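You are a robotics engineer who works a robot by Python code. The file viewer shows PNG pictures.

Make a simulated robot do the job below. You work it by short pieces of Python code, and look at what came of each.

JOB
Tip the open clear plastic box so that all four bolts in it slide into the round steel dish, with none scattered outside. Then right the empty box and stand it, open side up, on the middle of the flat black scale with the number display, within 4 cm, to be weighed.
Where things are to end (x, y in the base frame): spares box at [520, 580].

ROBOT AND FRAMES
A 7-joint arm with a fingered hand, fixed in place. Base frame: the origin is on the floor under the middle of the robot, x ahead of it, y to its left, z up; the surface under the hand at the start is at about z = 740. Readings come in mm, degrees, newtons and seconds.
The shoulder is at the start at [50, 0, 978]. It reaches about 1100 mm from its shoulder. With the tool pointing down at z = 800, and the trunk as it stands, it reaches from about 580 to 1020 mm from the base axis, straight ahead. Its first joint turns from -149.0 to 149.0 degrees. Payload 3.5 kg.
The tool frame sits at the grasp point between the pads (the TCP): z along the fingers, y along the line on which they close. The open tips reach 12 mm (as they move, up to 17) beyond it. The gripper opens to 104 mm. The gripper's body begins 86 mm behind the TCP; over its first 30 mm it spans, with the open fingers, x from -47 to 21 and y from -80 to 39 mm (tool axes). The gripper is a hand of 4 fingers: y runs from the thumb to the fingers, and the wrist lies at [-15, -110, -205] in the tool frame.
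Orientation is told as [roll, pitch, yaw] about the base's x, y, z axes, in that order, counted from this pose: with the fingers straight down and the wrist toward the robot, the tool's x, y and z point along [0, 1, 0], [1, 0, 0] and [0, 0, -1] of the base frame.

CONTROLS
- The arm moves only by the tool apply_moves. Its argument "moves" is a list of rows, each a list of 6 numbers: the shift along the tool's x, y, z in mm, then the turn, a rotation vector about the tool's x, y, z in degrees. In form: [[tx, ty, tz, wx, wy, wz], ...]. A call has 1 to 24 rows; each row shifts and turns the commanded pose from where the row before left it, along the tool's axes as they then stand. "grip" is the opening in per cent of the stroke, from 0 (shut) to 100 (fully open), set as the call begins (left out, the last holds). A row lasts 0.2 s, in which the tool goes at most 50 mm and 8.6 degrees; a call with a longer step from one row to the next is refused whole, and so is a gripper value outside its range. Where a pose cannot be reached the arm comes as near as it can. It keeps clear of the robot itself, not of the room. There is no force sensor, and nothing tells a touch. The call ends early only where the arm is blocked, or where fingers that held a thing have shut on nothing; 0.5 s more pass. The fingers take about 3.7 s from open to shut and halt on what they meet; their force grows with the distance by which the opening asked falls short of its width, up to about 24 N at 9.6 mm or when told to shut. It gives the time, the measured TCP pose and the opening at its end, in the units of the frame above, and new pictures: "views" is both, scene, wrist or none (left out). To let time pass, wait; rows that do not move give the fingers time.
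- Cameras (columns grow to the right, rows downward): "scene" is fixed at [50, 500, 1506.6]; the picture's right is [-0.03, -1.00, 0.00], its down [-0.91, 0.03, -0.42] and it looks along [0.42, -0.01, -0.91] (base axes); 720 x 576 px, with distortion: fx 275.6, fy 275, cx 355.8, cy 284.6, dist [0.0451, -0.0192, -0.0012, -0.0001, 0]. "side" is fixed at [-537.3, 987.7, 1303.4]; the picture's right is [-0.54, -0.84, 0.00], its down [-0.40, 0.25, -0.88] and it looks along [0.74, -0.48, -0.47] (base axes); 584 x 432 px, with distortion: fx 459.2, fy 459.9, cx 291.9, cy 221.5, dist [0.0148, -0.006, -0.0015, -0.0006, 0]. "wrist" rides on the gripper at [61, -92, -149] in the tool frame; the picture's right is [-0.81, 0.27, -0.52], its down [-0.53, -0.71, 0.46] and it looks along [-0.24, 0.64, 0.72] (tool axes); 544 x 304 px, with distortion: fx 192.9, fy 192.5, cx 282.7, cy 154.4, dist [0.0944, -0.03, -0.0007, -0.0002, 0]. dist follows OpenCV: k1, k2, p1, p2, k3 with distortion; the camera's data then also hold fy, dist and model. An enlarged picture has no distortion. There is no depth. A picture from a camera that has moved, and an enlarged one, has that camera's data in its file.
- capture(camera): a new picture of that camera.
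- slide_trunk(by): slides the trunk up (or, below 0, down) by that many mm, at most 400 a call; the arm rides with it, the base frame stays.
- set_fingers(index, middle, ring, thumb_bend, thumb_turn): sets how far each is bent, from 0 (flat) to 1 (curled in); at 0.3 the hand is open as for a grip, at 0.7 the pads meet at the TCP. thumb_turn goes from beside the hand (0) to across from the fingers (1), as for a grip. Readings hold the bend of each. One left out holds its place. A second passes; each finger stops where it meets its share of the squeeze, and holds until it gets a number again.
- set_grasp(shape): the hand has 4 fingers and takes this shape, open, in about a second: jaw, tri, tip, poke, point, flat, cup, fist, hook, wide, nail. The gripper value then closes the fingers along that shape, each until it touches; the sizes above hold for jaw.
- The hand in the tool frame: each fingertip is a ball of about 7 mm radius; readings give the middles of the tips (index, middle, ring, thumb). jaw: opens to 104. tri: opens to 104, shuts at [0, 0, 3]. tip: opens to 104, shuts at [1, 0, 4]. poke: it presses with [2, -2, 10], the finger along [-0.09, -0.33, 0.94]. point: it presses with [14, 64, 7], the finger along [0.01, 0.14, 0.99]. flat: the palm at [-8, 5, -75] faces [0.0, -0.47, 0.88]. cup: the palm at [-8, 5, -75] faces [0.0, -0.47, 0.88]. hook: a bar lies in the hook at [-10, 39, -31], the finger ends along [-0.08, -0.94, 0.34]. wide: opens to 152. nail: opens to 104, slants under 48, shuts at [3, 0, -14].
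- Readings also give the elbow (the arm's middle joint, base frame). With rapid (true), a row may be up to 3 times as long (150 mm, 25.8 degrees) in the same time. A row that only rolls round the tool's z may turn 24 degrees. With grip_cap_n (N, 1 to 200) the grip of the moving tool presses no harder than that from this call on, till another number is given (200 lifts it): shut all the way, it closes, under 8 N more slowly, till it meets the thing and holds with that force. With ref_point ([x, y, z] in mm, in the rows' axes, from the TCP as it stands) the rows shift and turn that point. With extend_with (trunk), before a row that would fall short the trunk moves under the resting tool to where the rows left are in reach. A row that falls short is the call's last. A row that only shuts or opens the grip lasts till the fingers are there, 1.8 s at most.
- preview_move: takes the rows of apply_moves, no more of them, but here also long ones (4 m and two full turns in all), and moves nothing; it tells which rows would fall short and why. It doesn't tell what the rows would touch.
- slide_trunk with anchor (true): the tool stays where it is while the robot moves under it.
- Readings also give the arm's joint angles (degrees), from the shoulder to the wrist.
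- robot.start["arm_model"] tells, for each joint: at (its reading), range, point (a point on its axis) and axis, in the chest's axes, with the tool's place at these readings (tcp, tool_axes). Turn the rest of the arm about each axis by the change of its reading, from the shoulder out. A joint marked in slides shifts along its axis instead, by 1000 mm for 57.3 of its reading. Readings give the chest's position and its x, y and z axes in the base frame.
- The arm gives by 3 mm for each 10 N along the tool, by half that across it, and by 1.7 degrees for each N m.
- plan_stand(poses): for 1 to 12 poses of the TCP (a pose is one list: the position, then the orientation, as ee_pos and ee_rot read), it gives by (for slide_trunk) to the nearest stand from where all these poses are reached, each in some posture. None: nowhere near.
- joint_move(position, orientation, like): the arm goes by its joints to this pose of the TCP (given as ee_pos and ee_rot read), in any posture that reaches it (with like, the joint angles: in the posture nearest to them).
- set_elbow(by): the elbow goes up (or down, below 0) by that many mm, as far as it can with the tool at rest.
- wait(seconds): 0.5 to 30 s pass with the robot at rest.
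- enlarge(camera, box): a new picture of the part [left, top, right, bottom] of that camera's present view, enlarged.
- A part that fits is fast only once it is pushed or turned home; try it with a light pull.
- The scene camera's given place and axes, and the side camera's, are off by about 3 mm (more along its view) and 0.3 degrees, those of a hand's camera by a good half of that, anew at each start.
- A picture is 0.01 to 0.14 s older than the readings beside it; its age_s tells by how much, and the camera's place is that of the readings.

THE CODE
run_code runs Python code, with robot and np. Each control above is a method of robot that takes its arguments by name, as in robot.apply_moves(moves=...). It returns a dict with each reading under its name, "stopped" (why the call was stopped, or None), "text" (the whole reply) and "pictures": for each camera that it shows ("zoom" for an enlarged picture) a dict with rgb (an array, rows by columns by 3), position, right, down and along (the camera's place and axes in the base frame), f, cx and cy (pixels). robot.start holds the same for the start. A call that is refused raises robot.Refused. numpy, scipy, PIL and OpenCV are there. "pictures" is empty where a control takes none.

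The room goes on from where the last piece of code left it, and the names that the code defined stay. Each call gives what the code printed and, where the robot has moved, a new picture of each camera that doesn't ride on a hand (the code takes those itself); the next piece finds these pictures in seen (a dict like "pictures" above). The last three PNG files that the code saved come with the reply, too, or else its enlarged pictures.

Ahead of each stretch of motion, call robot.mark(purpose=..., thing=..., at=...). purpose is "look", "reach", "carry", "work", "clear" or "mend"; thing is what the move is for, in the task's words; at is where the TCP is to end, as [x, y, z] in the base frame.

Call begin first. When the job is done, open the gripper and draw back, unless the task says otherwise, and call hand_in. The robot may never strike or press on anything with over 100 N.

Request:
begin()

```text
The code runs in /workdir/runs/start0.
clock: 0.0
ee_pos: [436.1, 335.0, 1124.8]
ee_rot: [-0.1, -0.1, 0.1]
grip_width: 103.6
shape: jaw
bend: [0.3, 0.3, 0.3, 0.3, 0.97]
fingertips: [[5.7, 57.1, 2.7], [-10.8, 59.3, 4.6], [-27.9, 58.8, -0.5], [-0.2, -59.2, 2.3]]
joint angles: [-49.1, 129.9, 4.3, 4.3, -27.7, -102.2, 36.4]
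elbow: [275.0, 259.4, 1268.6]
trunk travel left (down, up): [-463.0, 247.0]
chest position: [-0.4, 0.4, 978.6]
chest axes: [[1.0, 0.0004, 0.0007], [-0.0004, 1.0, -0.0009], [-0.0007, 0.0009, 1.0]]
at 0 s; pictures: scene, side
```

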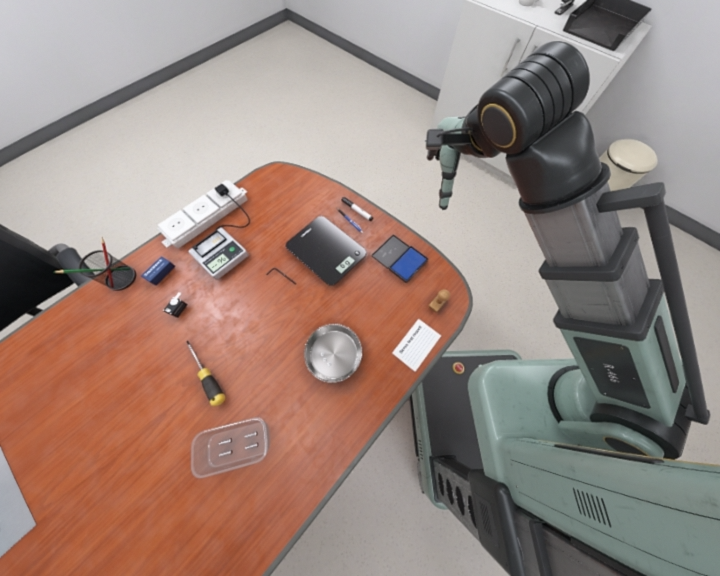

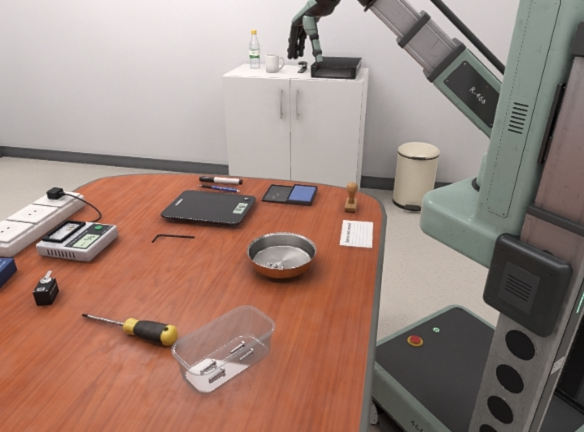

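```python
import json
print(robot.start.keys())
print(robot.start['arm_model'])
from PIL import Image
def save(p,n): Image.fromarray(np.asarray(p['rgb']).astype(np.uint8)).save(n)
Z={}
Z['sb']=robot.enlarge(camera='scene',box=[170,390,290,500])['pictures']['zoom']
Z['db']=robot.enlarge(camera='side',box=[160,290,290,410])['pictures']['zoom']
Z['dd']=robot.enlarge(camera='side',box=[230,210,330,300])['pictures']['zoom']
for k,v in Z.items():
    save(v,k+'.png'); print(k,{a:(b if a!='rgb' else b.shape) for a,b in v.items()})
print({k:{a:(b if a!='rgb' else b.shape) for a,b in v.items()} for k,v in robot.start['pictures'].items()})
```

```text
dict_keys(['stopped', 'text', 'clock', 'ee_pos', 'ee_rot', 'grip_width', 'shape', 'bend', 'fingertips', 'joint angles', 'elbow', 'trunk travel left (down, up)', 'chest position', 'chest axes', 'pictures', 'arm_model'])
{'at': [-49.15, 129.94, 4.29, 4.29, -27.73, -102.17, 36.38], 'range': [[-147.0, 147.0], [38.0, 138.0], [0.0, 14.0], [0.0, 14.0], [-164.0, 164.0], [-115.0, 115.0], [-172.0, 172.0]], 'point': [[50.6, -0.8, -129.4], [50.7, -0.9, 0.6], [228.8, 204.7, 228.5], [276.4, 259.7, 289.4], [276.4, 259.7, 289.4], [326.6, 317.7, 353.7], [365.7, 317.7, 301.7]], 'axis': [[-0.0007, 0.0009, -1.0], [0.7564, -0.6541, -0.0011], [0.5019, 0.5794, 0.6422], [0.5019, 0.5794, 0.6422], [0.5019, 0.5794, 0.6422], [0.4745, -0.8052, 0.3556], [0.6011, 0.0013, -0.7991]], 'slides': [False, False, True, True, False, False, False], 'tcp': [436.9, 333.0, 148.4], 'tool_axes': [[-0.0006, 1.0, 0.0011], [1.0, 0.0006, -0.0008], [-0.0008, 0.0011, -1.0]]}
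sb {'position': array([  50. ,  500. , 1506.6]), 'right': array([-0.0314, -0.9995,  0.    ]), 'down': array([-0.9086,  0.0285, -0.4168]), 'along': array([ 0.4166, -0.0131, -0.909 ]), 'f': 1475.1, 'cx': 1020.6, 'cy': -556.2, 'age_s': 0.034, 'rgb': (579, 720, 3)}
db {'position': array([-537.3,  987.7, 1303.4]), 'right': array([-0.5386, -0.8426,  0.    ]), 'down': array([-0.3961,  0.2532, -0.8826]), 'along': array([ 0.7437, -0.4753, -0.4701]), 'f': 1674.2, 'cx': 535.4, 'cy': -249.5, 'age_s': 0.047, 'rgb': (436, 584, 3)}
dd {'position': array([-537.3,  987.7, 1303.4]), 'right': array([-0.5386, -0.8426,  0.    ]), 'down': array([-0.3961,  0.2532, -0.8826]), 'along': array([ 0.7437, -0.4753, -0.4701]), 'f': 2230.8, 'cx': 349.7, 'cy': 55.5, 'age_s': 0.047, 'rgb': (436, 584, 3)}
{'scene': {'position': array([  50. ,  500. , 1506.6]), 'right': array([-0.0314, -0.9995,  0.    ]), 'down': array([-0.9086,  0.0285, -0.4168]), 'along': array([ 0.4166, -0.0131, -0.909 ]), 'f': 275.6, 'cx': 355.8, 'cy': 284.6, 'fy': 275.0, 'dist': array([ 0.0451, -0.0192, -0.0012, -0.0001,  0.    ]), 'model': 'radial', 'age_s': 0.034, 'rgb': (576, 720, 3)}, 'wrist': {'position': array([ 343.3,  395.3, 1274.4]), 'right': array([ 0.2755, -0.8109,  0.5164]), 'down': array([-0.7131, -0.5326, -0.4558]), 'along': array([ 0.6446, -0.2427, -0.725 ]), 'f': 192.9, 'cx': 282.7, 'cy': 154.4, 'fy': 192.5, 'dist': array([ 0.0944, -0.03  , -0.0007, -0.0002,  0.    ]), 'model': 'radial', 'age_s': 0.029, 'rgb': (304, 544, 3)}, 'side': {'position': array([-537.3,  987.7, 1303.4]), 'right': array([-0.5386, -0.8426,  0.    ]), 'down': array([-0.3961,  0.2532, -0.8826]), 'along': array([ 0.7437, -0.4753, -0.4701]), 'f': 459.2, 'cx': 291.9, 'cy': 221.5, 'fy': 459.9, 'dist': array([ 0.0148, -0.006 , -0.0015, -0.0006,  0.    ]),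 'model': 'radial', 'age_s': 0.047, 'rgb': (432, 584, 3)}}
at 0 s; pictures: sb.png, db.png, dd.png
```

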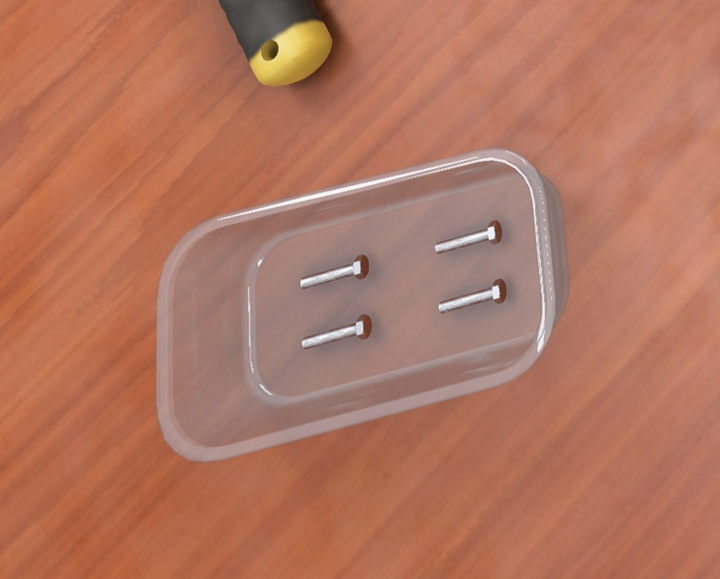

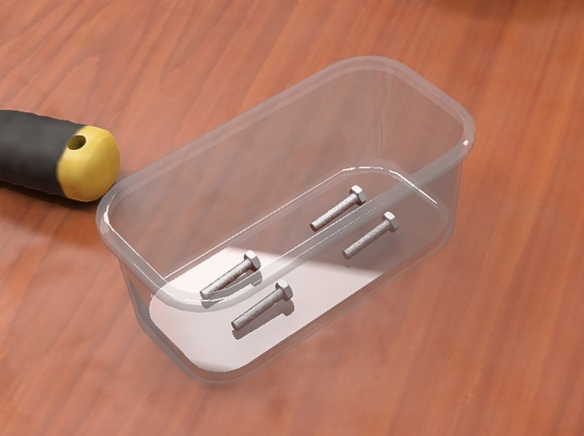

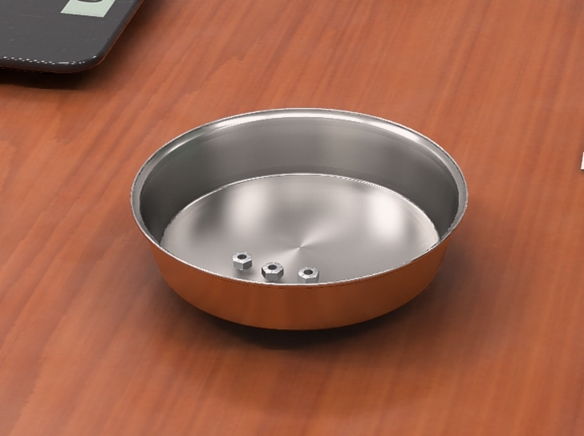

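```python
Z['sd']=robot.enlarge(camera='scene',box=[283,313,383,393])['pictures']['zoom']
Z['ss']=robot.enlarge(camera='scene',box=[270,205,380,295])['pictures']['zoom']
Z['ds']=robot.enlarge(camera='side',box=[150,165,270,250])['pictures']['zoom']
for k in ['sd','ss','ds']:
    v=Z[k];save(v,k+'.png'); print(k,v['f'],v['cx'],v['cy'],v['rgb'].shape)
```

```text
sd 1989.8 523.5 -203.6 (579, 720, 3)
ss 1774.2 556.9 511.1 (579, 720, 3)
ds 2238.9 690.8 286.1 (436, 584, 3)
at 0 s; pictures: sd.png, ss.png, ds.png
```

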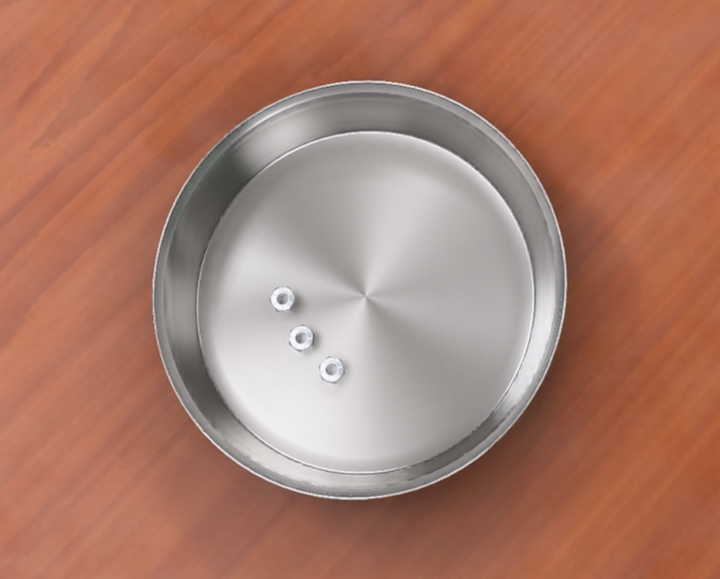

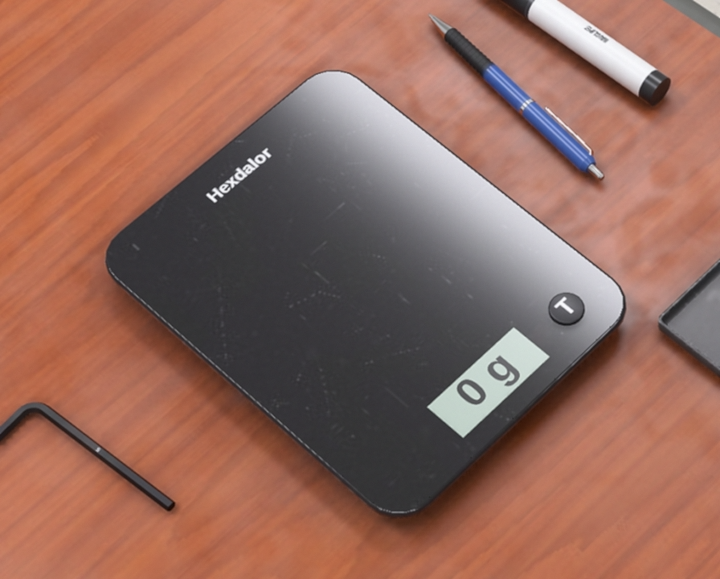

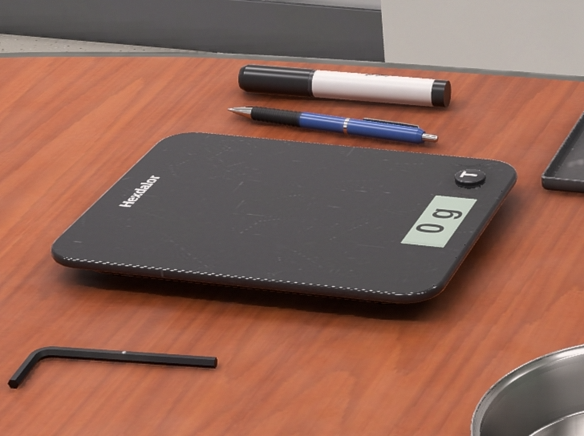

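```python
import cv2
np.set_printoptions(precision=1,suppress=True)
def ray(p,uv):
    if 'dist' in p and p.get('dist') is not None:
        K=np.array([[p['f'],0,p['cx']],[0,p.get('fy',p['f']),p['cy']],[0,0,1]])
        x,y=cv2.undistortPoints(np.array([[uv]],float),K,np.array(p['dist']))[0,0]
    else:
        x=(uv[0]-p['cx'])/p['f']; y=(uv[1]-p['cy'])/p['f']
    d=p['right']*x+p['down']*y+p['along']; return np.array(p['position'],float),d/np.linalg.norm(d)
def onz(p,uv,z):
    o,d=ray(p,uv); return o+d*(z-o[2])/d[2]
def tri(*a):
    A=np.zeros((3,3));b=np.zeros(3);rs=[]
    for p,uv in a:
        o,d=ray(p,uv);M=np.eye(3)-np.outer(d,d);A+=M;b+=M@o;rs.append((o,M))
    X=np.linalg.solve(A,b);return X,[round(float(np.linalg.norm(M@(X-o))),1) for o,M in rs]
def proj(p,X):
    X=np.atleast_2d(X)-p['position']
    c=np.stack([X@p['right'],X@p['down'],X@p['along']],1)
    if 'dist' in p and p.get('dist') is not None:
        K=np.array([[p['f'],0,p['cx']],[0,p.get('fy',p['f']),p['cy']],[0,0,1]])
        return cv2.projectPoints(c,np.zeros(3),np.zeros(3),K,np.array(p['dist']))[0][:,0]
    return np.stack([c[:,0]/c[:,2]*p['f']+p['cx'],c[:,1]/c[:,2]*p['f']+p['cy']],1)
for n,a,b in [('b1tip',(302,284),(203,294)),('b2tip',(304,343),(234,326)),('b3tip',(437,248),(313,227)),('b4tip',(440,307),(346,254)),
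  ('b1h',(358,267),(252,261)),('b2h',(361,328),(284,292)),('b3h',(492,233),(357,195)),('b4h',(496,292),(390,221)),('hole',(270,49),(78,142))]:
    print(n,*tri((Z['sb'],a),(Z['db'],b)))
for n,a,b in [('c',(366,296),(301,247)),('n1',(283,298),(242,257)),('n2',(301,337),(272,267)),('n3',(331,369),(309,272))]:
    print(n,*tri((Z['sd'],a),(Z['dd'],b)))
for n,a,b in [('T',(566,306),(470,175)),('d1',(514,327),(436,196)),('d2',(549,357),(477,199)),('d3',(464,437),(444,247)),('d4',(428,407),(401,243))]:
    print(n,*tri((Z['ss'],a),(Z['ds'],b)))
```

```text
b1tip [ -7.2 822.9 748.8] [1.1, 1.1]
b2tip [-30.2 818.6 747.7] [1.2, 1.2]
b3tip [  4.9 764.4 747.9] [1.5, 1.5]
b4tip [-18.6 759.6 748.3] [1.8, 1.8]
b1h [ -1.5 797.8 750.3] [1.7, 1.7]
b2h [-25.4 793.2 749.4] [1.6, 1.6]
b3h [ 10.1 739.1 750.7] [1.7, 1.7]
b4h [-13.4 734.4 751. ] [1.9, 1.9]
hole [ 89.8 843.  773.2] [1.5, 1.5]
c [189.9 552.1 754.9] [2.7, 2.7]
n1 [189.3 582.6 760.5] [2.3, 2.3]
n2 [174.9 575.8 760.8] [2.3, 2.3]
n3 [163.  564.4 760.8] [2.7, 2.7]
T [496.3 478.9 765.8] [3.4, 3.4]
d1 [487.3 504.6 762.9] [3.0, 3.0]
d2 [469.6 488.2 763.9] [3.0, 3.0]
d3 [428.4 529.5 763.1] [2.9, 2.9]
d4 [445.  546.5 763. ] [2.7, 2.7]
at 0 s; pictures: none, as the robot has not moved
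```

```python
from scipy.optimize import least_squares
from PIL import ImageDraw
def rrd(P,c,yaw,L,W,r):
    u=np.array([np.cos(yaw),np.sin(yaw)]);v=np.array([-u[1],u[0]])
    q=np.abs(np.stack([(P[:,:2]-c)@u,(P[:,:2]-c)@v],1))-np.array([L/2-r,W/2-r])
    return np.linalg.norm(np.maximum(q,0),axis=1)+np.minimum(q.max(1),0)-r
def rrpts(c,yaw,L,W,r,z,n=8):
    u=np.array([np.cos(yaw),np.sin(yaw)]);v=np.array([-u[1],u[0]]);o=[]
    for k,(sx,sy) in enumerate([(1,1),(-1,1),(-1,-1),(1,-1)]):
        for a in np.linspace(k*np.pi/2,(k+1)*np.pi/2,n):
            p=c+u*(sx*(L/2-r)+r*np.cos(a))+v*(sy*(W/2-r)+r*np.sin(a));o.append([*p,z])
    return np.array(o)
A=[(157,330),(160,290),(172,253),(195,228),(220,216),(350,182),(480,151),(505,149),(530,165),(545,200),(553,260),(555,310),(546,350),(525,376),(500,387),(350,424),(215,461),(190,461),(168,447),(158,420)]
B=[(97,218),(105,193),(125,177),(230,120),(335,64),(365,56),(395,60),(430,80),(465,108),(476,132),(468,155),(215,311),(185,312),(160,299),(130,273),(105,240)]
def res(p):
    P=np.array([onz(Z['sb'],a,p[6]) for a in A]);Q=np.array([onz(Z['db'],a,p[6]) for a in B])
    Q[:,:2]+=p[7]*np.array([0.35,0.94])
    return np.r_[rrd(P,p[:2],*p[2:6]),rrd(Q,p[:2],*p[2:6])]
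s=least_squares(res,[-10,780,np.radians(-78),170,100,25,800,0]);print(s.x,np.degrees(s.x[2]),s.fun)
rim=s.x
# floor
A2=[(250,330),(250,280),(262,250),(290,232),(400,205),(254,380),(280,402),(400,375),(520,342)]
B2=[(150,310),(165,345),(195,368),(225,371),(260,352),(340,303),(440,235),(435,203),(405,178),(370,165),(340,177),(260,224)]
for z in (744,748):
  def res2(p):
    P=np.array([onz(Z['sb'],a,z) for a in A2]);Q=np.array([onz(Z['db'],a,z) for a in B2])
    Q[:,:2]+=rim[7]*np.array([0.35,0.94])
    return np.r_[rrd(P,p[:2],*p[2:6]),rrd(Q,p[:2],*p[2:6])]
  s=least_squares(res2,[-10,780,np.radians(-78),150,80,25]);print(s.x,np.degrees(s.x[2]),s.fun)
D1=[(152,295),(360,81),(567,285),(355,499),(211,148),(503,133),(510,435),(210,440)]
D2=[(131,200),(300,108),(468,197),(300,285),(200,124),(400,126),(200,271),(400,268)]
def res3(p):
    P=np.array([onz(Z['sd'],a,p[3]) for a in D1]);Q=np.array([onz(Z['dd'],a,p[3]) for a in D2]);Q[:,:2]+=p[4]*np.array([0.52,0.85])
    return np.linalg.norm(np.r_[P,Q][:,:2]-p[:2],axis=1)-p[2]
s=least_squares(res3,[190,550,75,785,0]);print(s.x,s.fun)
for uv in [(198,300),(535,300),(365,132),(360,472)]: print(onz(Z['sd'],uv,750))
for uv in [(325,55),(95,260),(398,530),(637,298)]: print(onz(Z['ss'],uv,762))
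for k in ('sb','db'):
    im=Image.fromarray(Z[k]['rgb']).resize((Z[k]['rgb'].shape[1]*2,Z[k]['rgb'].shape[0]*2));d=ImageDraw.Draw(im)
    P=rrpts(rim[:2],*rim[2:7])
    if k=='db':P[:,:2]-=rim[7]*np.array([0.35,0.94])
    q=proj(Z[k],P)*2;d.line([tuple(a) for a in q]+[tuple(q[0])],fill='lime');im.save(k+'o.png')
save(robot.start['pictures']['wrist'],'w0.png')
```

```text
[ -9.4 778.8  -1.4 162.7  90.4  25.1 798.9   2.2] -78.87564639335486 [-0.5 -1.4 -1.2 -1.  -0.7  0.1 -0.3 -0.3 -1.4 -1.3 -0.1 -1.  -0.5 -0.2
 -0.7 -1.4 -0.8 -0.4 -0.2 -0.8 -1.   0.8  1.6  1.1  0.1  0.7  0.8  2.1
  0.7 -0.2  1.   2.2  2.3  0.8  1.7 -0.6]
[ -8.6 778.6  -1.4 138.6  65.2  19.8] -79.5948724031842 [-0.1  0.3  1.  -0.   0.4  0.8  2.3  2.1  0.6 -2.3  0.9 -0.7 -1.1 -2.3
 -1.  -0.9 -0.3  0.   1.  -0.4 -0.3]
[-10.7 779.6  -1.4 135.5  64.9  19.3] -80.34391778370232 [-1.8 -0.9  0.8  1.1  2.3 -1.6  0.4  0.1 -1.8 -1.6  2.8  1.5  1.5 -0.2
  0.5 -0.1  0.1  0.1  0.1 -1.5 -1.9]
[191.5 554.2  74.9 783.7   4.4] [-0.2 -0.5 -0.7 -0.8  0.1 -0.3  0.7 -0.5 -0.7  0.3  0.5 -0.3  1.5 -0.6
  0.7  1. ]
[193.  617.5 750. ]
[189.1 491.3 750. ]
[255.4 555.1 750. ]
[129.7 556.7 750. ]
[657.6 602.3 762. ]
[534.7 712.9 762. ]
[384.  562.5 762. ]
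[504.5 446.6 762. ]
at 0 s; pictures: sbo.png, dbo.png, w0.png
```

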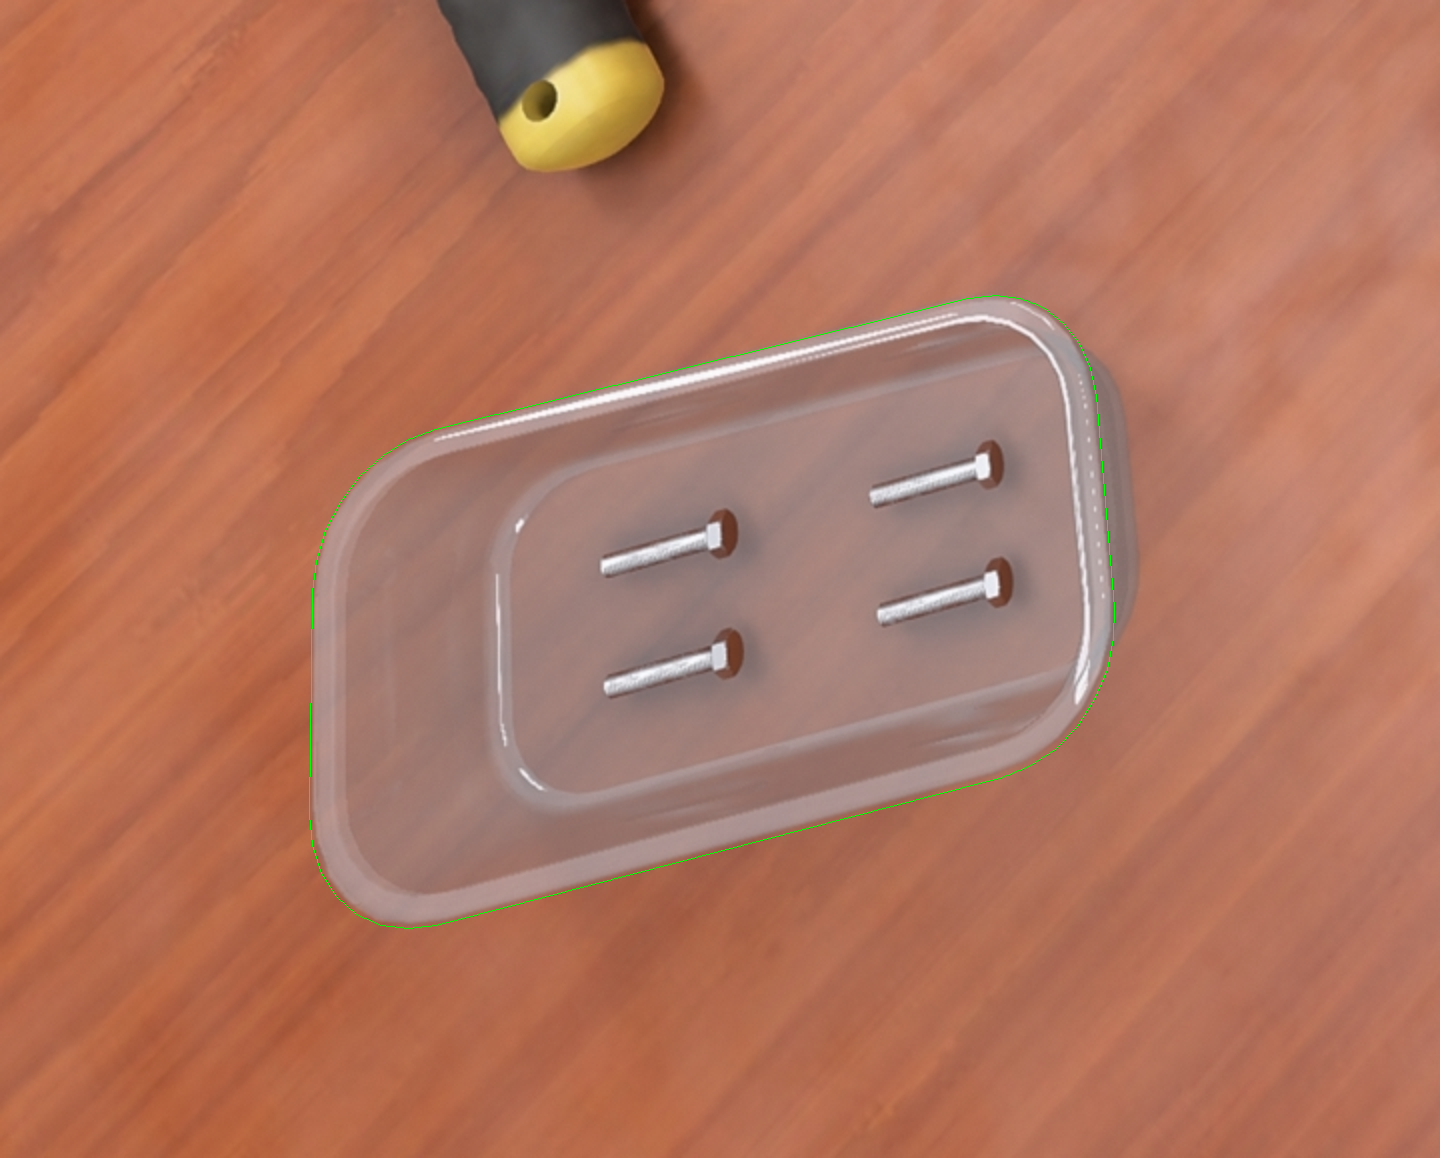

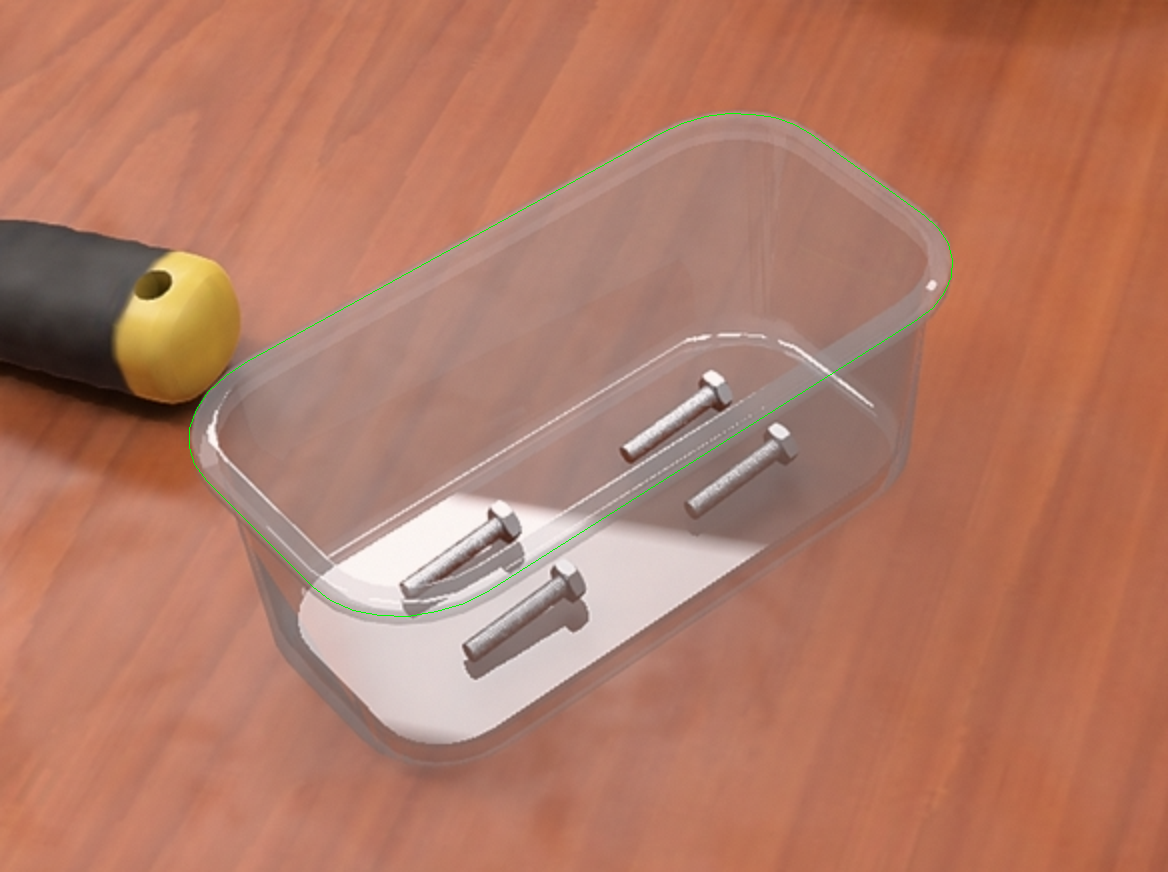

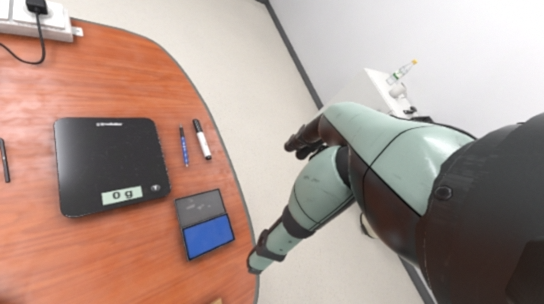

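```python
Z['hs']=robot.enlarge(camera='scene',box=[405,105,515,220])['pictures']['zoom']
Z['hd']=robot.enlarge(camera='side',box=[265,0,365,75])['pictures']['zoom']
Z['hw']=robot.enlarge(camera='wrist',box=[200,80,480,300])['pictures']['zoom']
from scipy.spatial.transform import Rotation as Rot
R0=np.array([[0,1,0],[1,0,0],[0,0,-1.]]).T
def rpy2R(r): return Rot.from_euler('xyz',r,degrees=True).as_matrix()@R0
def R2rpy(R): return Rot.from_matrix(R@R0.T).as_euler('xyz',degrees=True)
st=robot.start
Rs=rpy2R(st['ee_rot']);Ps=np.array(st['ee_pos'])
for k in ('hs','hd','hw'):
    im=Image.fromarray(Z[k]['rgb']).resize((Z[k]['rgb'].shape[1]*2,Z[k]['rgb'].shape[0]*2),Image.LANCZOS);d=ImageDraw.Draw(im)
    for q in proj(Z[k],np.array(st['fingertips'])@Rs.T+Ps)*2: d.ellipse([q[0]-3,q[1]-3,q[0]+3,q[1]+3],fill='red')
    if k!='hw':
      for y in (-60,-40,0,40,60):
        q=proj(Z[k],np.array([[0,y,z] for z in range(0,-101,-20)])@Rs.T+Ps)*2
        for a in q:d.ellipse([a[0]-2,a[1]-2,a[0]+2,a[1]+2],fill='blue')
    im.save(k+'.png')
```

```text
at 0 s; pictures: hs.png, hd.png, hw.png
```

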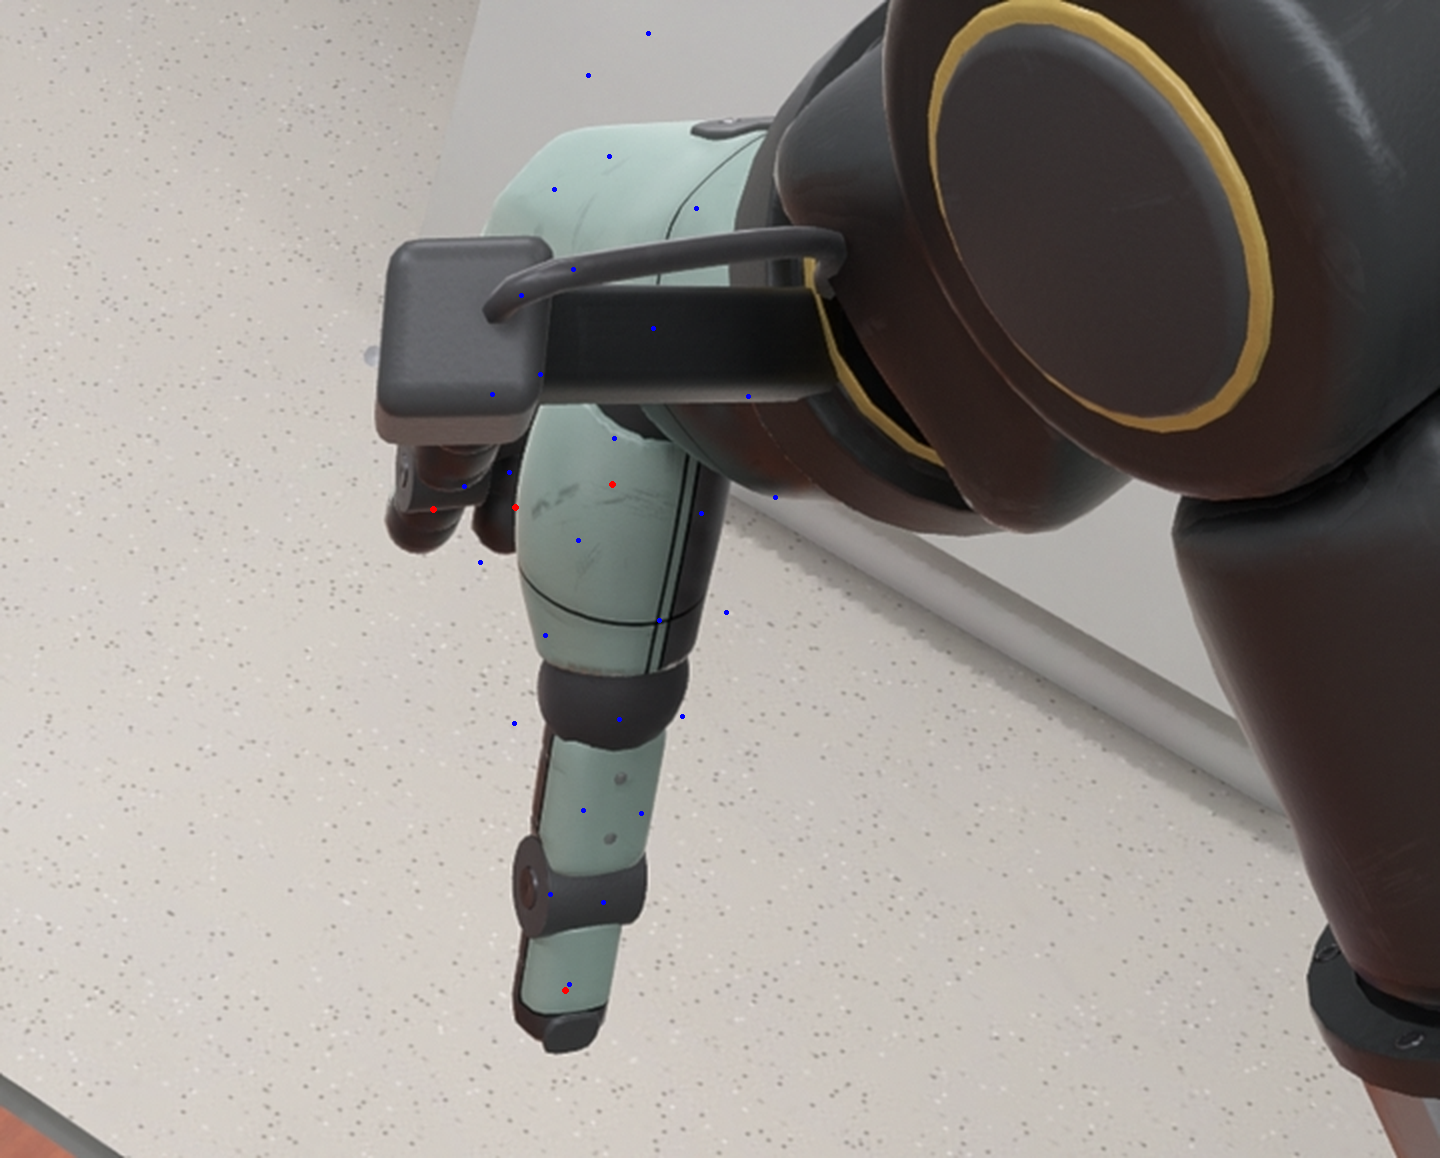

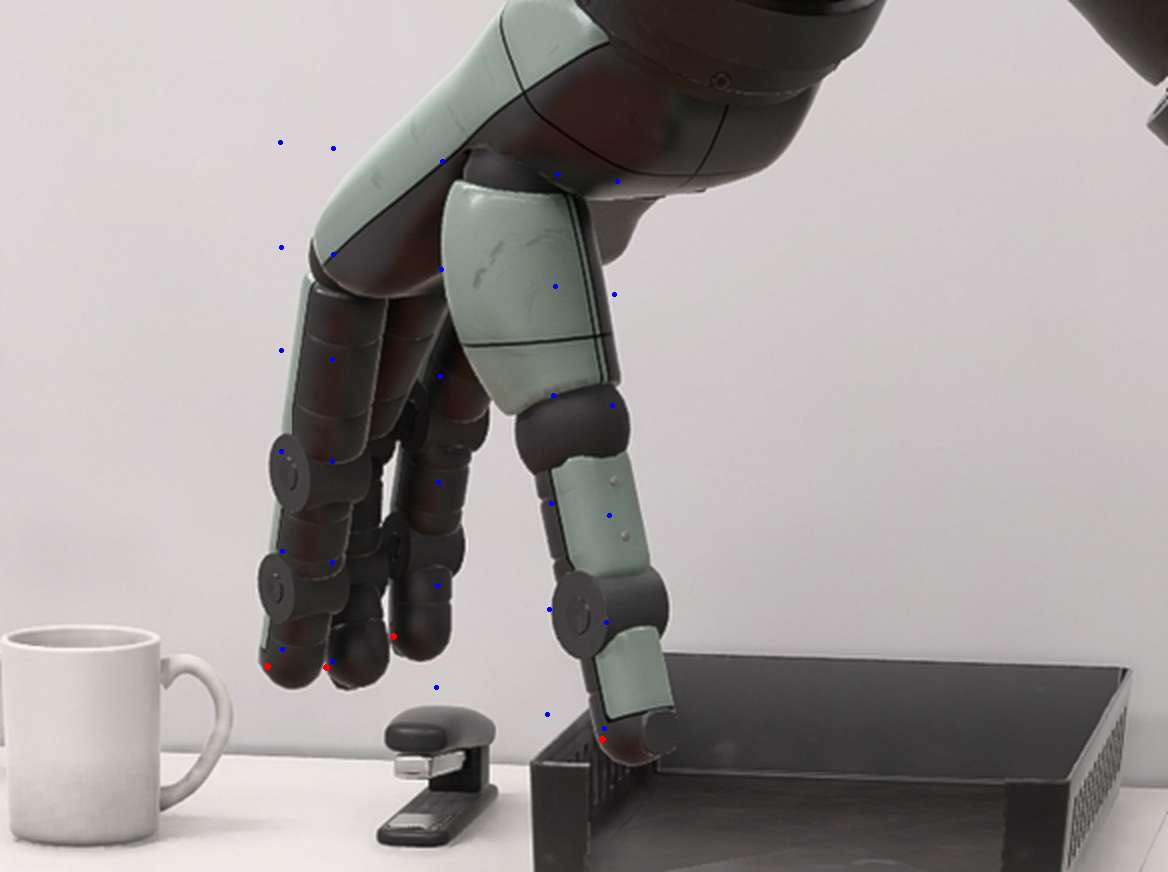

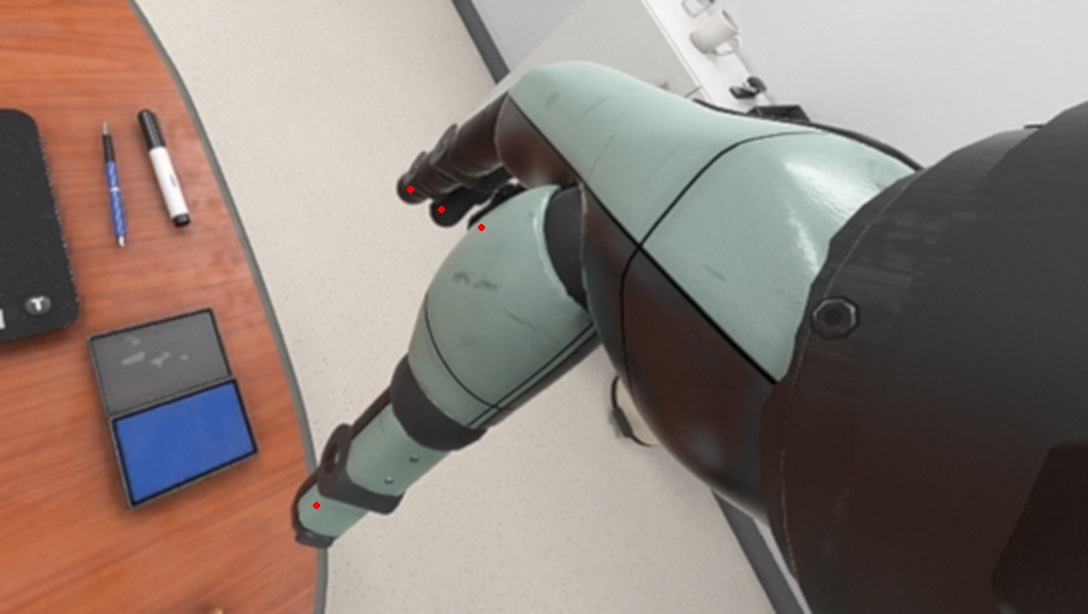

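```python
from scipy.spatial.transform import Slerp
UP=np.array([0,0,1.])
def boxR(pdeg,th=0):
    # columns: p (toward pouring end), s (tool y), n (open side)
    a=np.radians(pdeg);t=np.radians(th)
    p=np.array([np.cos(a),np.sin(a),0]);y=np.array([np.sin(a),-np.cos(a),0])
    return np.stack([p*np.cos(t)-UP*np.sin(t),-y,UP*np.cos(t)+p*np.sin(t)],1)
al=np.radians(30)
R_bt=np.array([[np.cos(al),0,np.sin(al)],[0,-1,0],[np.sin(al),0,-np.cos(al)]]).T  # tool axes in box frame
t_bt=np.array([-10,0,-12.])  # TCP in box frame (origin: middle of rim)
def tool_from_box(c,Rb): return c+Rb@t_bt, Rb@R_bt
LIP=np.array([81,0,0.])
def tool_from_lip(l,Rb): return tool_from_box(l-Rb@LIP,Rb)
def rows_from(P,R,poses):
    rows=[]
    for p,r in poses:
        rows.append([*(R.T@(p-P)),*Rot.from_matrix(R.T@r).as_rotvec(degrees=True)]);P,R=p,r
    return [[float(x) for x in r] for r in rows]
def cur(s): return np.array(s['ee_pos'],float),rpy2R(s['ee_rot'])
def stats(rows):
    r=np.array(rows);print('n',len(r),'mm',np.linalg.norm(r[:,:3],axis=1),'deg',np.linalg.norm(r[:,3:],axis=1))
def ease(n,a=0.25,b=0.25):
    t=(np.arange(n)+.5)/n;v=np.minimum(1,np.minimum(t/a if a else 1,(1-t)/b if b else 1));return np.cumsum(v)/v.sum()
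C0=np.array([-9.5,779,799.]);DISH=np.array([191.5,554.,0])
Pg,Rg=tool_from_box(C0,boxR(101));print(Pg,R2rpy(Rg),np.linalg.det(Rg))
Ppre=Pg-Rg[:,2]*70
key=[(Ppre,Rg),(Pg,Rg),(Pg+UP*70,Rg)]
pd=150;pv=boxR(pd)[:,0]
for th,z in [(10,860),(50,835),(85,800),(110,780),(130,785)]:
    key.append(tool_from_lip(DISH-pv*12+UP*z,boxR(pd,th)))
key.append(tool_from_lip(DISH+UP*870,boxR(pd,50)))
key.append(tool_from_box(np.array([520,580,860.]),boxR(135)))
key.append(tool_from_box(np.array([520,580,819.]),boxR(135)))
for p,r in key: print(p,R2rpy(r),'wrist',p+r@[-15,-110,-205],'cam',p+r@[61,-92,-149])
print(robot.preview_move(moves=rows_from(Ps,Rs,key))['text'])
```

```text
[ -7.6 769.2 787. ] [30.  0. 11.] 1.0
[ -0.9 734.8 847.6] [30.  0. 11.] wrist [ -86.9  600.5 1017.7] cam [ -87.1  696.  1007.2]
[ -7.6 769.2 787. ] [30.  0. 11.] wrist [-93.5 634.8 957. ] cam [-93.8 730.4 946.5]
[ -7.6 769.2 857. ] [30.  0. 11.] wrist [ -93.5  634.8 1027. ] cam [ -93.8  730.4 1016.5]
[281.3 502.1 864. ] [20.  0. 60.] wrist [ 299.2  364.8 1051.5] cam [ 229.8  425.7 1024.9]
[260.5 514.2 897. ] [-20.   0.  60.] wrist [ 157.   446.9 1094.8] cam [ 120.7  488.6 1016.1]
[219.1 538.1 889.6] [-55.   0.  60.] wrist [  26.1  522.5 1019.5] cam [ 37.1 536.9 925.1]
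[184.7 557.9 869.6] [-80.   0.  60.] wrist [-42.9 562.3 920. ] cam [  2.5 556.9 835.4]
[159.2 572.7 862.4] [-100.    0.   60.] wrist [-72.9 579.6 841.6] cam [ -4.7 561.  776.5]
[250.1 520.2 932. ] [-20.   0.  60.] wrist [ 146.6  452.9 1129.8] cam [ 110.3  494.6 1051.1]
[527.1 572.9 848. ] [30.  0. 45.] wrist [ 531.   413.5 1018. ] cam [ 477.3  492.6 1007.5]
[527.1 572.9 807. ] [30.  0. 45.] wrist [531.  413.5 977. ] cam [477.3 492.6 966.5]
would fall short: row 1, 2, 3, 4, 7, 8, 9 (row 1: the arm would meet the robot's body; short by 132.0 mm and 7.0 degrees; another posture of the arm reaches the last pose; with extend_with the robot looks for a place from which the rows are in reach)
fingertips at the last pose, as now bent (base frame): [[563.0, 618.0, 809.0], [574.0, 609.0, 799.0], [586.0, 597.0, 794.0], [484.0, 531.0, 806.0]]
at 0 s; pictures: scene, side
```

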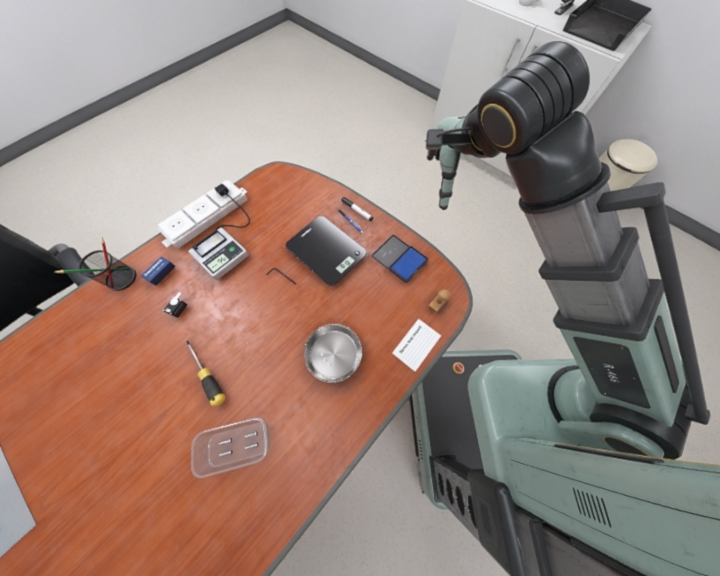

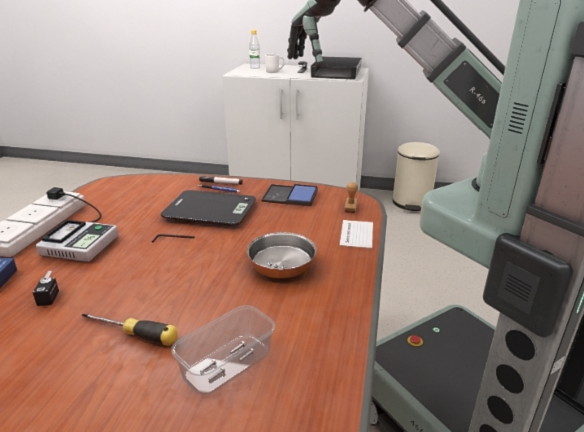

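```python
am=robot.start['arm_model']
CP=np.array(st['chest position']);CA=np.array(st['chest axes']).T
def fk(q,dz=0):
    T=np.eye(4)
    for i in range(7):
        ax=np.array(am['axis'][i]);ax/=np.linalg.norm(ax);pt=np.array(am['point'][i]);d=q[i]-am['at'][i];M=np.eye(4)
        if am['slides'][i]: M[:3,3]=ax*d*1000/57.3
        else:
            r=Rot.from_rotvec(ax*np.radians(d)).as_matrix();M[:3,:3]=r;M[:3,3]=pt-r@pt
        T=T@M
    p=T[:3,:3]@am['tcp']+T[:3,3];R=T[:3,:3]@np.array(am['tool_axes']).T
    return CP+CA@p+UP*dz,CA@R
def ik(P,R,q0=None,dz=0):
    q0=np.array(am['at'] if q0 is None else q0)
    def f(q):
        p,r=fk(q,dz);return np.r_[p-P,Rot.from_matrix(r@R.T).as_rotvec(degrees=True)*4,q[2]-q[3]]
    s=least_squares(f,q0);return s.x
q=None
for p,r in key:
    q=ik(p,r,q);print(q, robot.plan_stand(poses=[[*map(float,p),*map(float,R2rpy(r))]])['text'])
```

```text
[-102.9   93.6    6.2    6.2  -40.7  -70.4  108.2] by: None
[-102.8   88.1    7.2    7.2  -42.2  -66.2  112. ] by: None
[-102.8   94.2    7.2    7.2  -40.6  -70.8  107.7] by: None
[-55.7  99.3   1.4   1.4  20.8 -63.2  -0.9] by: 0.0
[-76.6 104.1   2.1   2.1 -27.  -72.5  10.7] by: 0.0
[-92.7  94.4   3.6   3.6 -61.9 -83.3  14.3] by: 0.0
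[-99.4  84.1   5.    5.  -81.9 -91.2  12.2] by: None
[-102.    76.9    6.     6.   -96.8  -96.3    6.3] by: None
[-78.  108.    2.5   2.5 -27.3 -76.6  10.1] by: 0.0
[-40.7  93.5   6.7   6.7  31.4 -58.2  -2.3] by: 0.0
[-40.7  89.8   6.7   6.7  32.7 -55.1  -4.6] by: 0.0
at 0 s; pictures: scene, side
```

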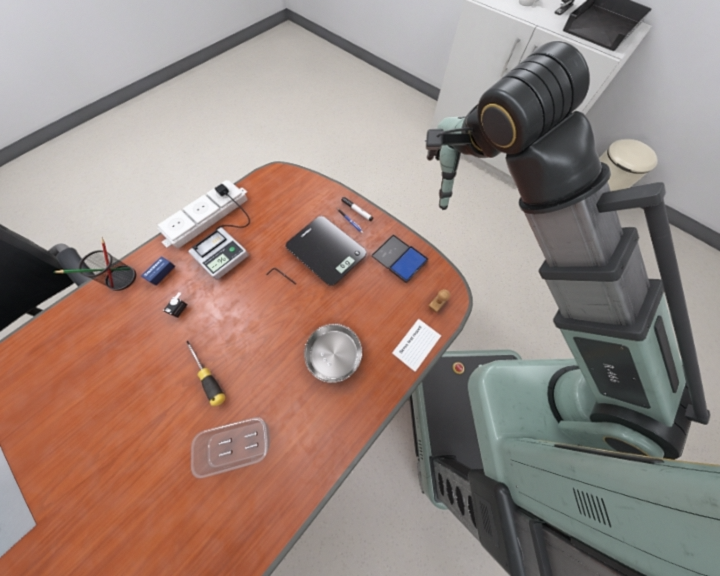

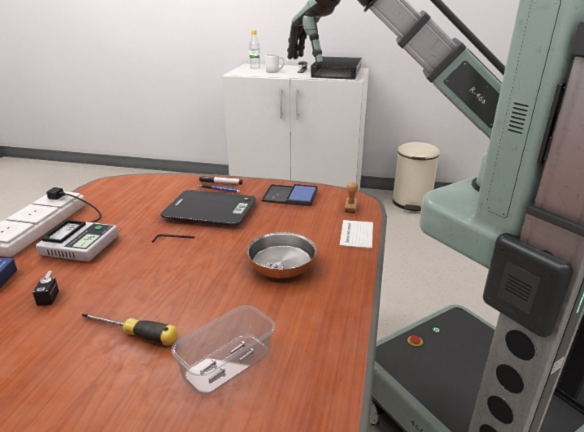

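```python
def Rz(d): return Rot.from_euler('z',d,degrees=True).as_matrix()
def Ry(d): return Rot.from_euler('y',d,degrees=True).as_matrix()
al=np.radians(25);BETA=20
R_bt=np.array([[-np.cos(al),0,-np.sin(al)],[0,1,0],[np.sin(al),0,-np.cos(al)]]).T
t_bt=np.array([-15,0,-16.])
def pourR(psi,th): return Rz(psi)@Ry(th)@Rz(-BETA)
LIP=np.array([56+25*np.cos(np.radians(BETA)),20+25*np.sin(np.radians(BETA)),0])
Pg,Rg=tool_from_box(C0,Rz(101));print(Pg,R2rpy(Rg),np.linalg.det(Rg))
Ppre=Pg-Rg[:,2]*65
sc=robot.start['pictures']['scene'];sdv=robot.start['pictures']['side']
print('stamp top',tri((sc,(445,294)),(sdv,(353,184))),'pad',onz(sc,(400,258),752))
for psi in (0,15,30):
    pv=Rz(psi)[:,0]
    key=[((Ps+Ppre)/2,Rz(95)@R0),(Ppre,Rg),(Pg,Rg),(Pg+UP*70,Rg)]
    for th,z in [(10,860),(50,835),(85,800),(110,780),(130,785)]:
        key.append(tool_from_lip(DISH-pv*12+UP*z,pourR(psi,th)))
    key.append(tool_from_lip(DISH+pv*100+UP*870,pourR(psi,50)))
    key.append(tool_from_box(np.array([520,580,860.]),Rz(45)))
    key.append(tool_from_box(np.array([520,580,819.]),Rz(45)))
    q=None;print('psi',psi)
    for p,r in key:
        q=ik(p,r,q);print(p,R2rpy(r),'wrist',p+r@[-15,-110,-205],q)
    print(robot.preview_move(moves=rows_from(Ps,Rs,key))['text'])
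```

```text
[ -6.6 764.3 783. ] [ -25.    0. -169.] 0.9999999999999999
stamp top (array([328.1, 246.5, 815.7]), [4.4, 4.4]) pad [483.7 347.2 752. ]
psi 0
[217.4 536.2 983.4] [ 0.  0. 95.] wrist [ 241.9  427.9 1188.4] [-65.8 114.1   3.3   3.3  17.2 -81.1 -26.7]
[ -1.4 737.3 841.9] [ -25.    0. -169.] wrist [ 120.5  686.6 1034. ] [ -84.1   94.6    8.4    8.4   42.6  -84.8 -115.6]
[ -6.6 764.3 783. ] [ -25.    0. -169.] wrist [115.3 713.6 975.1] [ -84.7   89.7    9.1    9.1   42.9  -80.8 -118.5]
[ -6.6 764.3 853. ] [ -25.    0. -169.] wrist [ 115.3  713.6 1045.1] [ -84.7   95.3    9.2    9.2   42.4  -84.9 -114.6]
[ 79.7 559.5 861.4] [-15.6   3.4  70.3] wrist [   8.4  481.1 1069. ] [-95.  100.6   2.6   2.6 -26.3 -74.9  20.1]
[103.9 559.5 900.2] [23.2 15.2 76.8] wrist [ 182.8  481.1 1105.1] [-74.6 104.2   3.3   3.3  19.5 -81.2   9.2]
[155.  559.5 896.8] [59.7 19.9 88.2] wrist [ 337.1  481.1 1019.4] [-59.2  94.1   4.6   4.6  54.2 -90.1   4.1]
[198.2 559.5 878.1] [86.2 18.7 97.1] wrist [415.1 481.1 912.2] [-52.8  83.7   5.9   5.9  74.8 -97.6   4.5]
[230.6 559.5 870.8] [106.8  15.2 103.2] wrist [446.1 481.1 828.7] [ -50.5   76.4    6.9    6.9   90.7 -103.2    9.1]
[215.9 559.5 935.2] [23.2 15.2 76.8] wrist [ 294.8  481.1 1140.1] [-63.  106.6   4.7   4.7  23.5 -87.6  -0.3]
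[509.4 569.4 844. ] [-25.   0. 135.] wrist [ 535.5  440.  1036.1] [ -42.2   95.     7.4    7.4   39.5  -75.9 -104.6]
[509.4 569.4 803. ] [-25.   0. 135.] wrist [535.5 440.  995.1] [ -42.2   91.4    7.3    7.3   40.2  -73.2 -107. ]
every row is in reach
fingertips at the last pose, as now bent (base frame): [[465.0, 607.0, 799.0], [476.0, 619.0, 805.0], [485.0, 629.0, 816.0], [551.0, 528.0, 802.0]]
psi 15
[217.4 536.2 983.4] [ 0.  0. 95.] wrist [ 241.9  427.9 1188.4] [-65.8 114.1   3.3   3.3  17.2 -81.1 -26.7]
[ -1.4 737.3 841.9] [ -25.    0. -169.] wrist [ 120.5  686.6 1034. ] [ -84.1   94.6    8.4    8.4   42.6  -84.8 -115.6]
[ -6.6 764.3 783. ] [ -25.    0. -169.] wrist [115.3 713.6 975.1] [ -84.7   89.7    9.1    9.1   42.9  -80.8 -118.5]
[ -6.6 764.3 853. ] [ -25.    0. -169.] wrist [ 115.3  713.6 1045.1] [ -84.7   95.3    9.2    9.2   42.4  -84.9 -114.6]
[ 82.1 530.4 861.4] [-15.6   3.4  85.3] wrist [  33.5  436.2 1069. ] [-92.2 101.7   1.3   1.3 -17.4 -69.4   2.7]
[105.5 536.6 900.2] [23.2 15.2 91.8] wrist [ 201.9  481.3 1105.1] [-72.5 104.    3.4   3.4  25.2 -87.5  -6.2]
[154.8 549.8 896.8] [ 59.7  19.9 103.2] wrist [ 351.   521.3 1019.4] [ -60.    93.8    5.8    5.8   54.3 -101.4   -4.5]
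[196.5 561.  878.1] [ 86.2  18.7 112.1] wrist [426.3 541.5 912.2] [ -55.2   84.2    7.5    7.5   72.7 -109.8    1.4]
[227.8 569.4 870.8] [106.8  15.2 118.2] wrist [456.3 549.5 828.7] [ -53.5   77.6    8.6    8.6   88.3 -114.9   10.2]
[213.6 565.6 935.2] [23.2 15.2 91.8] wrist [ 310.1  510.3 1140.1] [-63.  105.7   5.6   5.6  27.6 -93.1 -13.7]
[509.4 569.4 844. ] [-25.   0. 135.] wrist [ 535.5  440.  1036.1] [ -42.2   95.     7.4    7.4   39.5  -75.9 -104.6]
[509.4 569.4 803. ] [-25.   0. 135.] wrist [535.5 440.  995.1] [ -42.2   91.4    7.3    7.3   40.2  -73.2 -107. ]
every row is in reach
fingertips at the last pose, as now bent (base frame): [[465.0, 607.0, 799.0], [476.0, 619.0, 805.0], [485.0, 629.0, 816.0], [551.0, 528.0, 802.0]]
psi 30
[217.4 536.2 983.4] [ 0.  0. 95.] wrist [ 241.9  427.9 1188.4] [-65.8 114.1   3.3   3.3  17.2 -81.1 -26.7]
[ -1.4 737.3 841.9] [ -25.    0. -169.] wrist [ 120.5  686.6 1034. ] [ -84.1   94.6    8.4    8.4   42.6  -84.8 -115.6]
[ -6.6 764.3 783. ] [ -25.    0. -169.] wrist [115.3 713.6 975.1] [ -84.7   89.7    9.1    9.1   42.9  -80.8 -118.5]
[ -6.6 764.3 853. ] [ -25.    0. -169.] wrist [ 115.3  713.6 1045.1] [ -84.7   95.3    9.2    9.2   42.4  -84.9 -114.6]
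[ 91.9 502.8 861.4] [-15.6   3.4 100.3] wrist [  69.4  399.3 1069. ] [-87.2 102.7   0.3   0.3  -5.3 -66.5 -18.2]
[112.9 514.9 900.2] [ 23.2  15.2 106.8] wrist [ 220.4  486.5 1105.1] [-70.7 103.7   3.7   3.7  29.  -94.7 -20.8]
[157.1 540.5 896.8] [ 59.7  19.9 118.2] wrist [ 354.1  563.7 1019.4] [ -61.6   93.6    6.9    6.9   52.7 -112.   -12.9]
[194.5 562.1 878.1] [ 86.2  18.7 127.1] wrist [421.6 602.7 912.2] [ -58.3   84.6    8.9    8.9   69.9 -121.1   -2.3]
[222.6 578.3 870.8] [106.8  15.2 133.2] wrist [448.4 618.2 828.7] [ -57.2   78.4   10.1   10.1   86.2 -126.    10.6]
[209.9 570.9 935.2] [ 23.2  15.2 106.8] wrist [ 317.4  542.5 1140.1] [-63.7 104.9   6.5   6.5  30.1 -99.  -26.1]
[509.4 569.4 844. ] [-25.   0. 135.] wrist [ 535.5  440.  1036.1] [ -42.2   95.     7.4    7.4   39.5  -75.9 -104.6]
[509.4 569.4 803. ] [-25.   0. 135.] wrist [535.5 440.  995.1] [ -42.2   91.4    7.3    7.3   40.2  -73.2 -107. ]
would fall short: row 8, 9, 10 (row 8: joint 6 at its end (1 is at the shoulder); short by 31.0 mm and 16.0 degrees; another posture of the arm reaches the last pose; with extend_with the robot looks for a place from which the rows are in reach)
fingertips at the last pose, as now bent (base frame): [[465.0, 607.0, 799.0], [476.0, 619.0, 805.0], [485.0, 629.0, 816.0], [551.0, 528.0, 802.0]]
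at 0 s; pictures: scene, side
```

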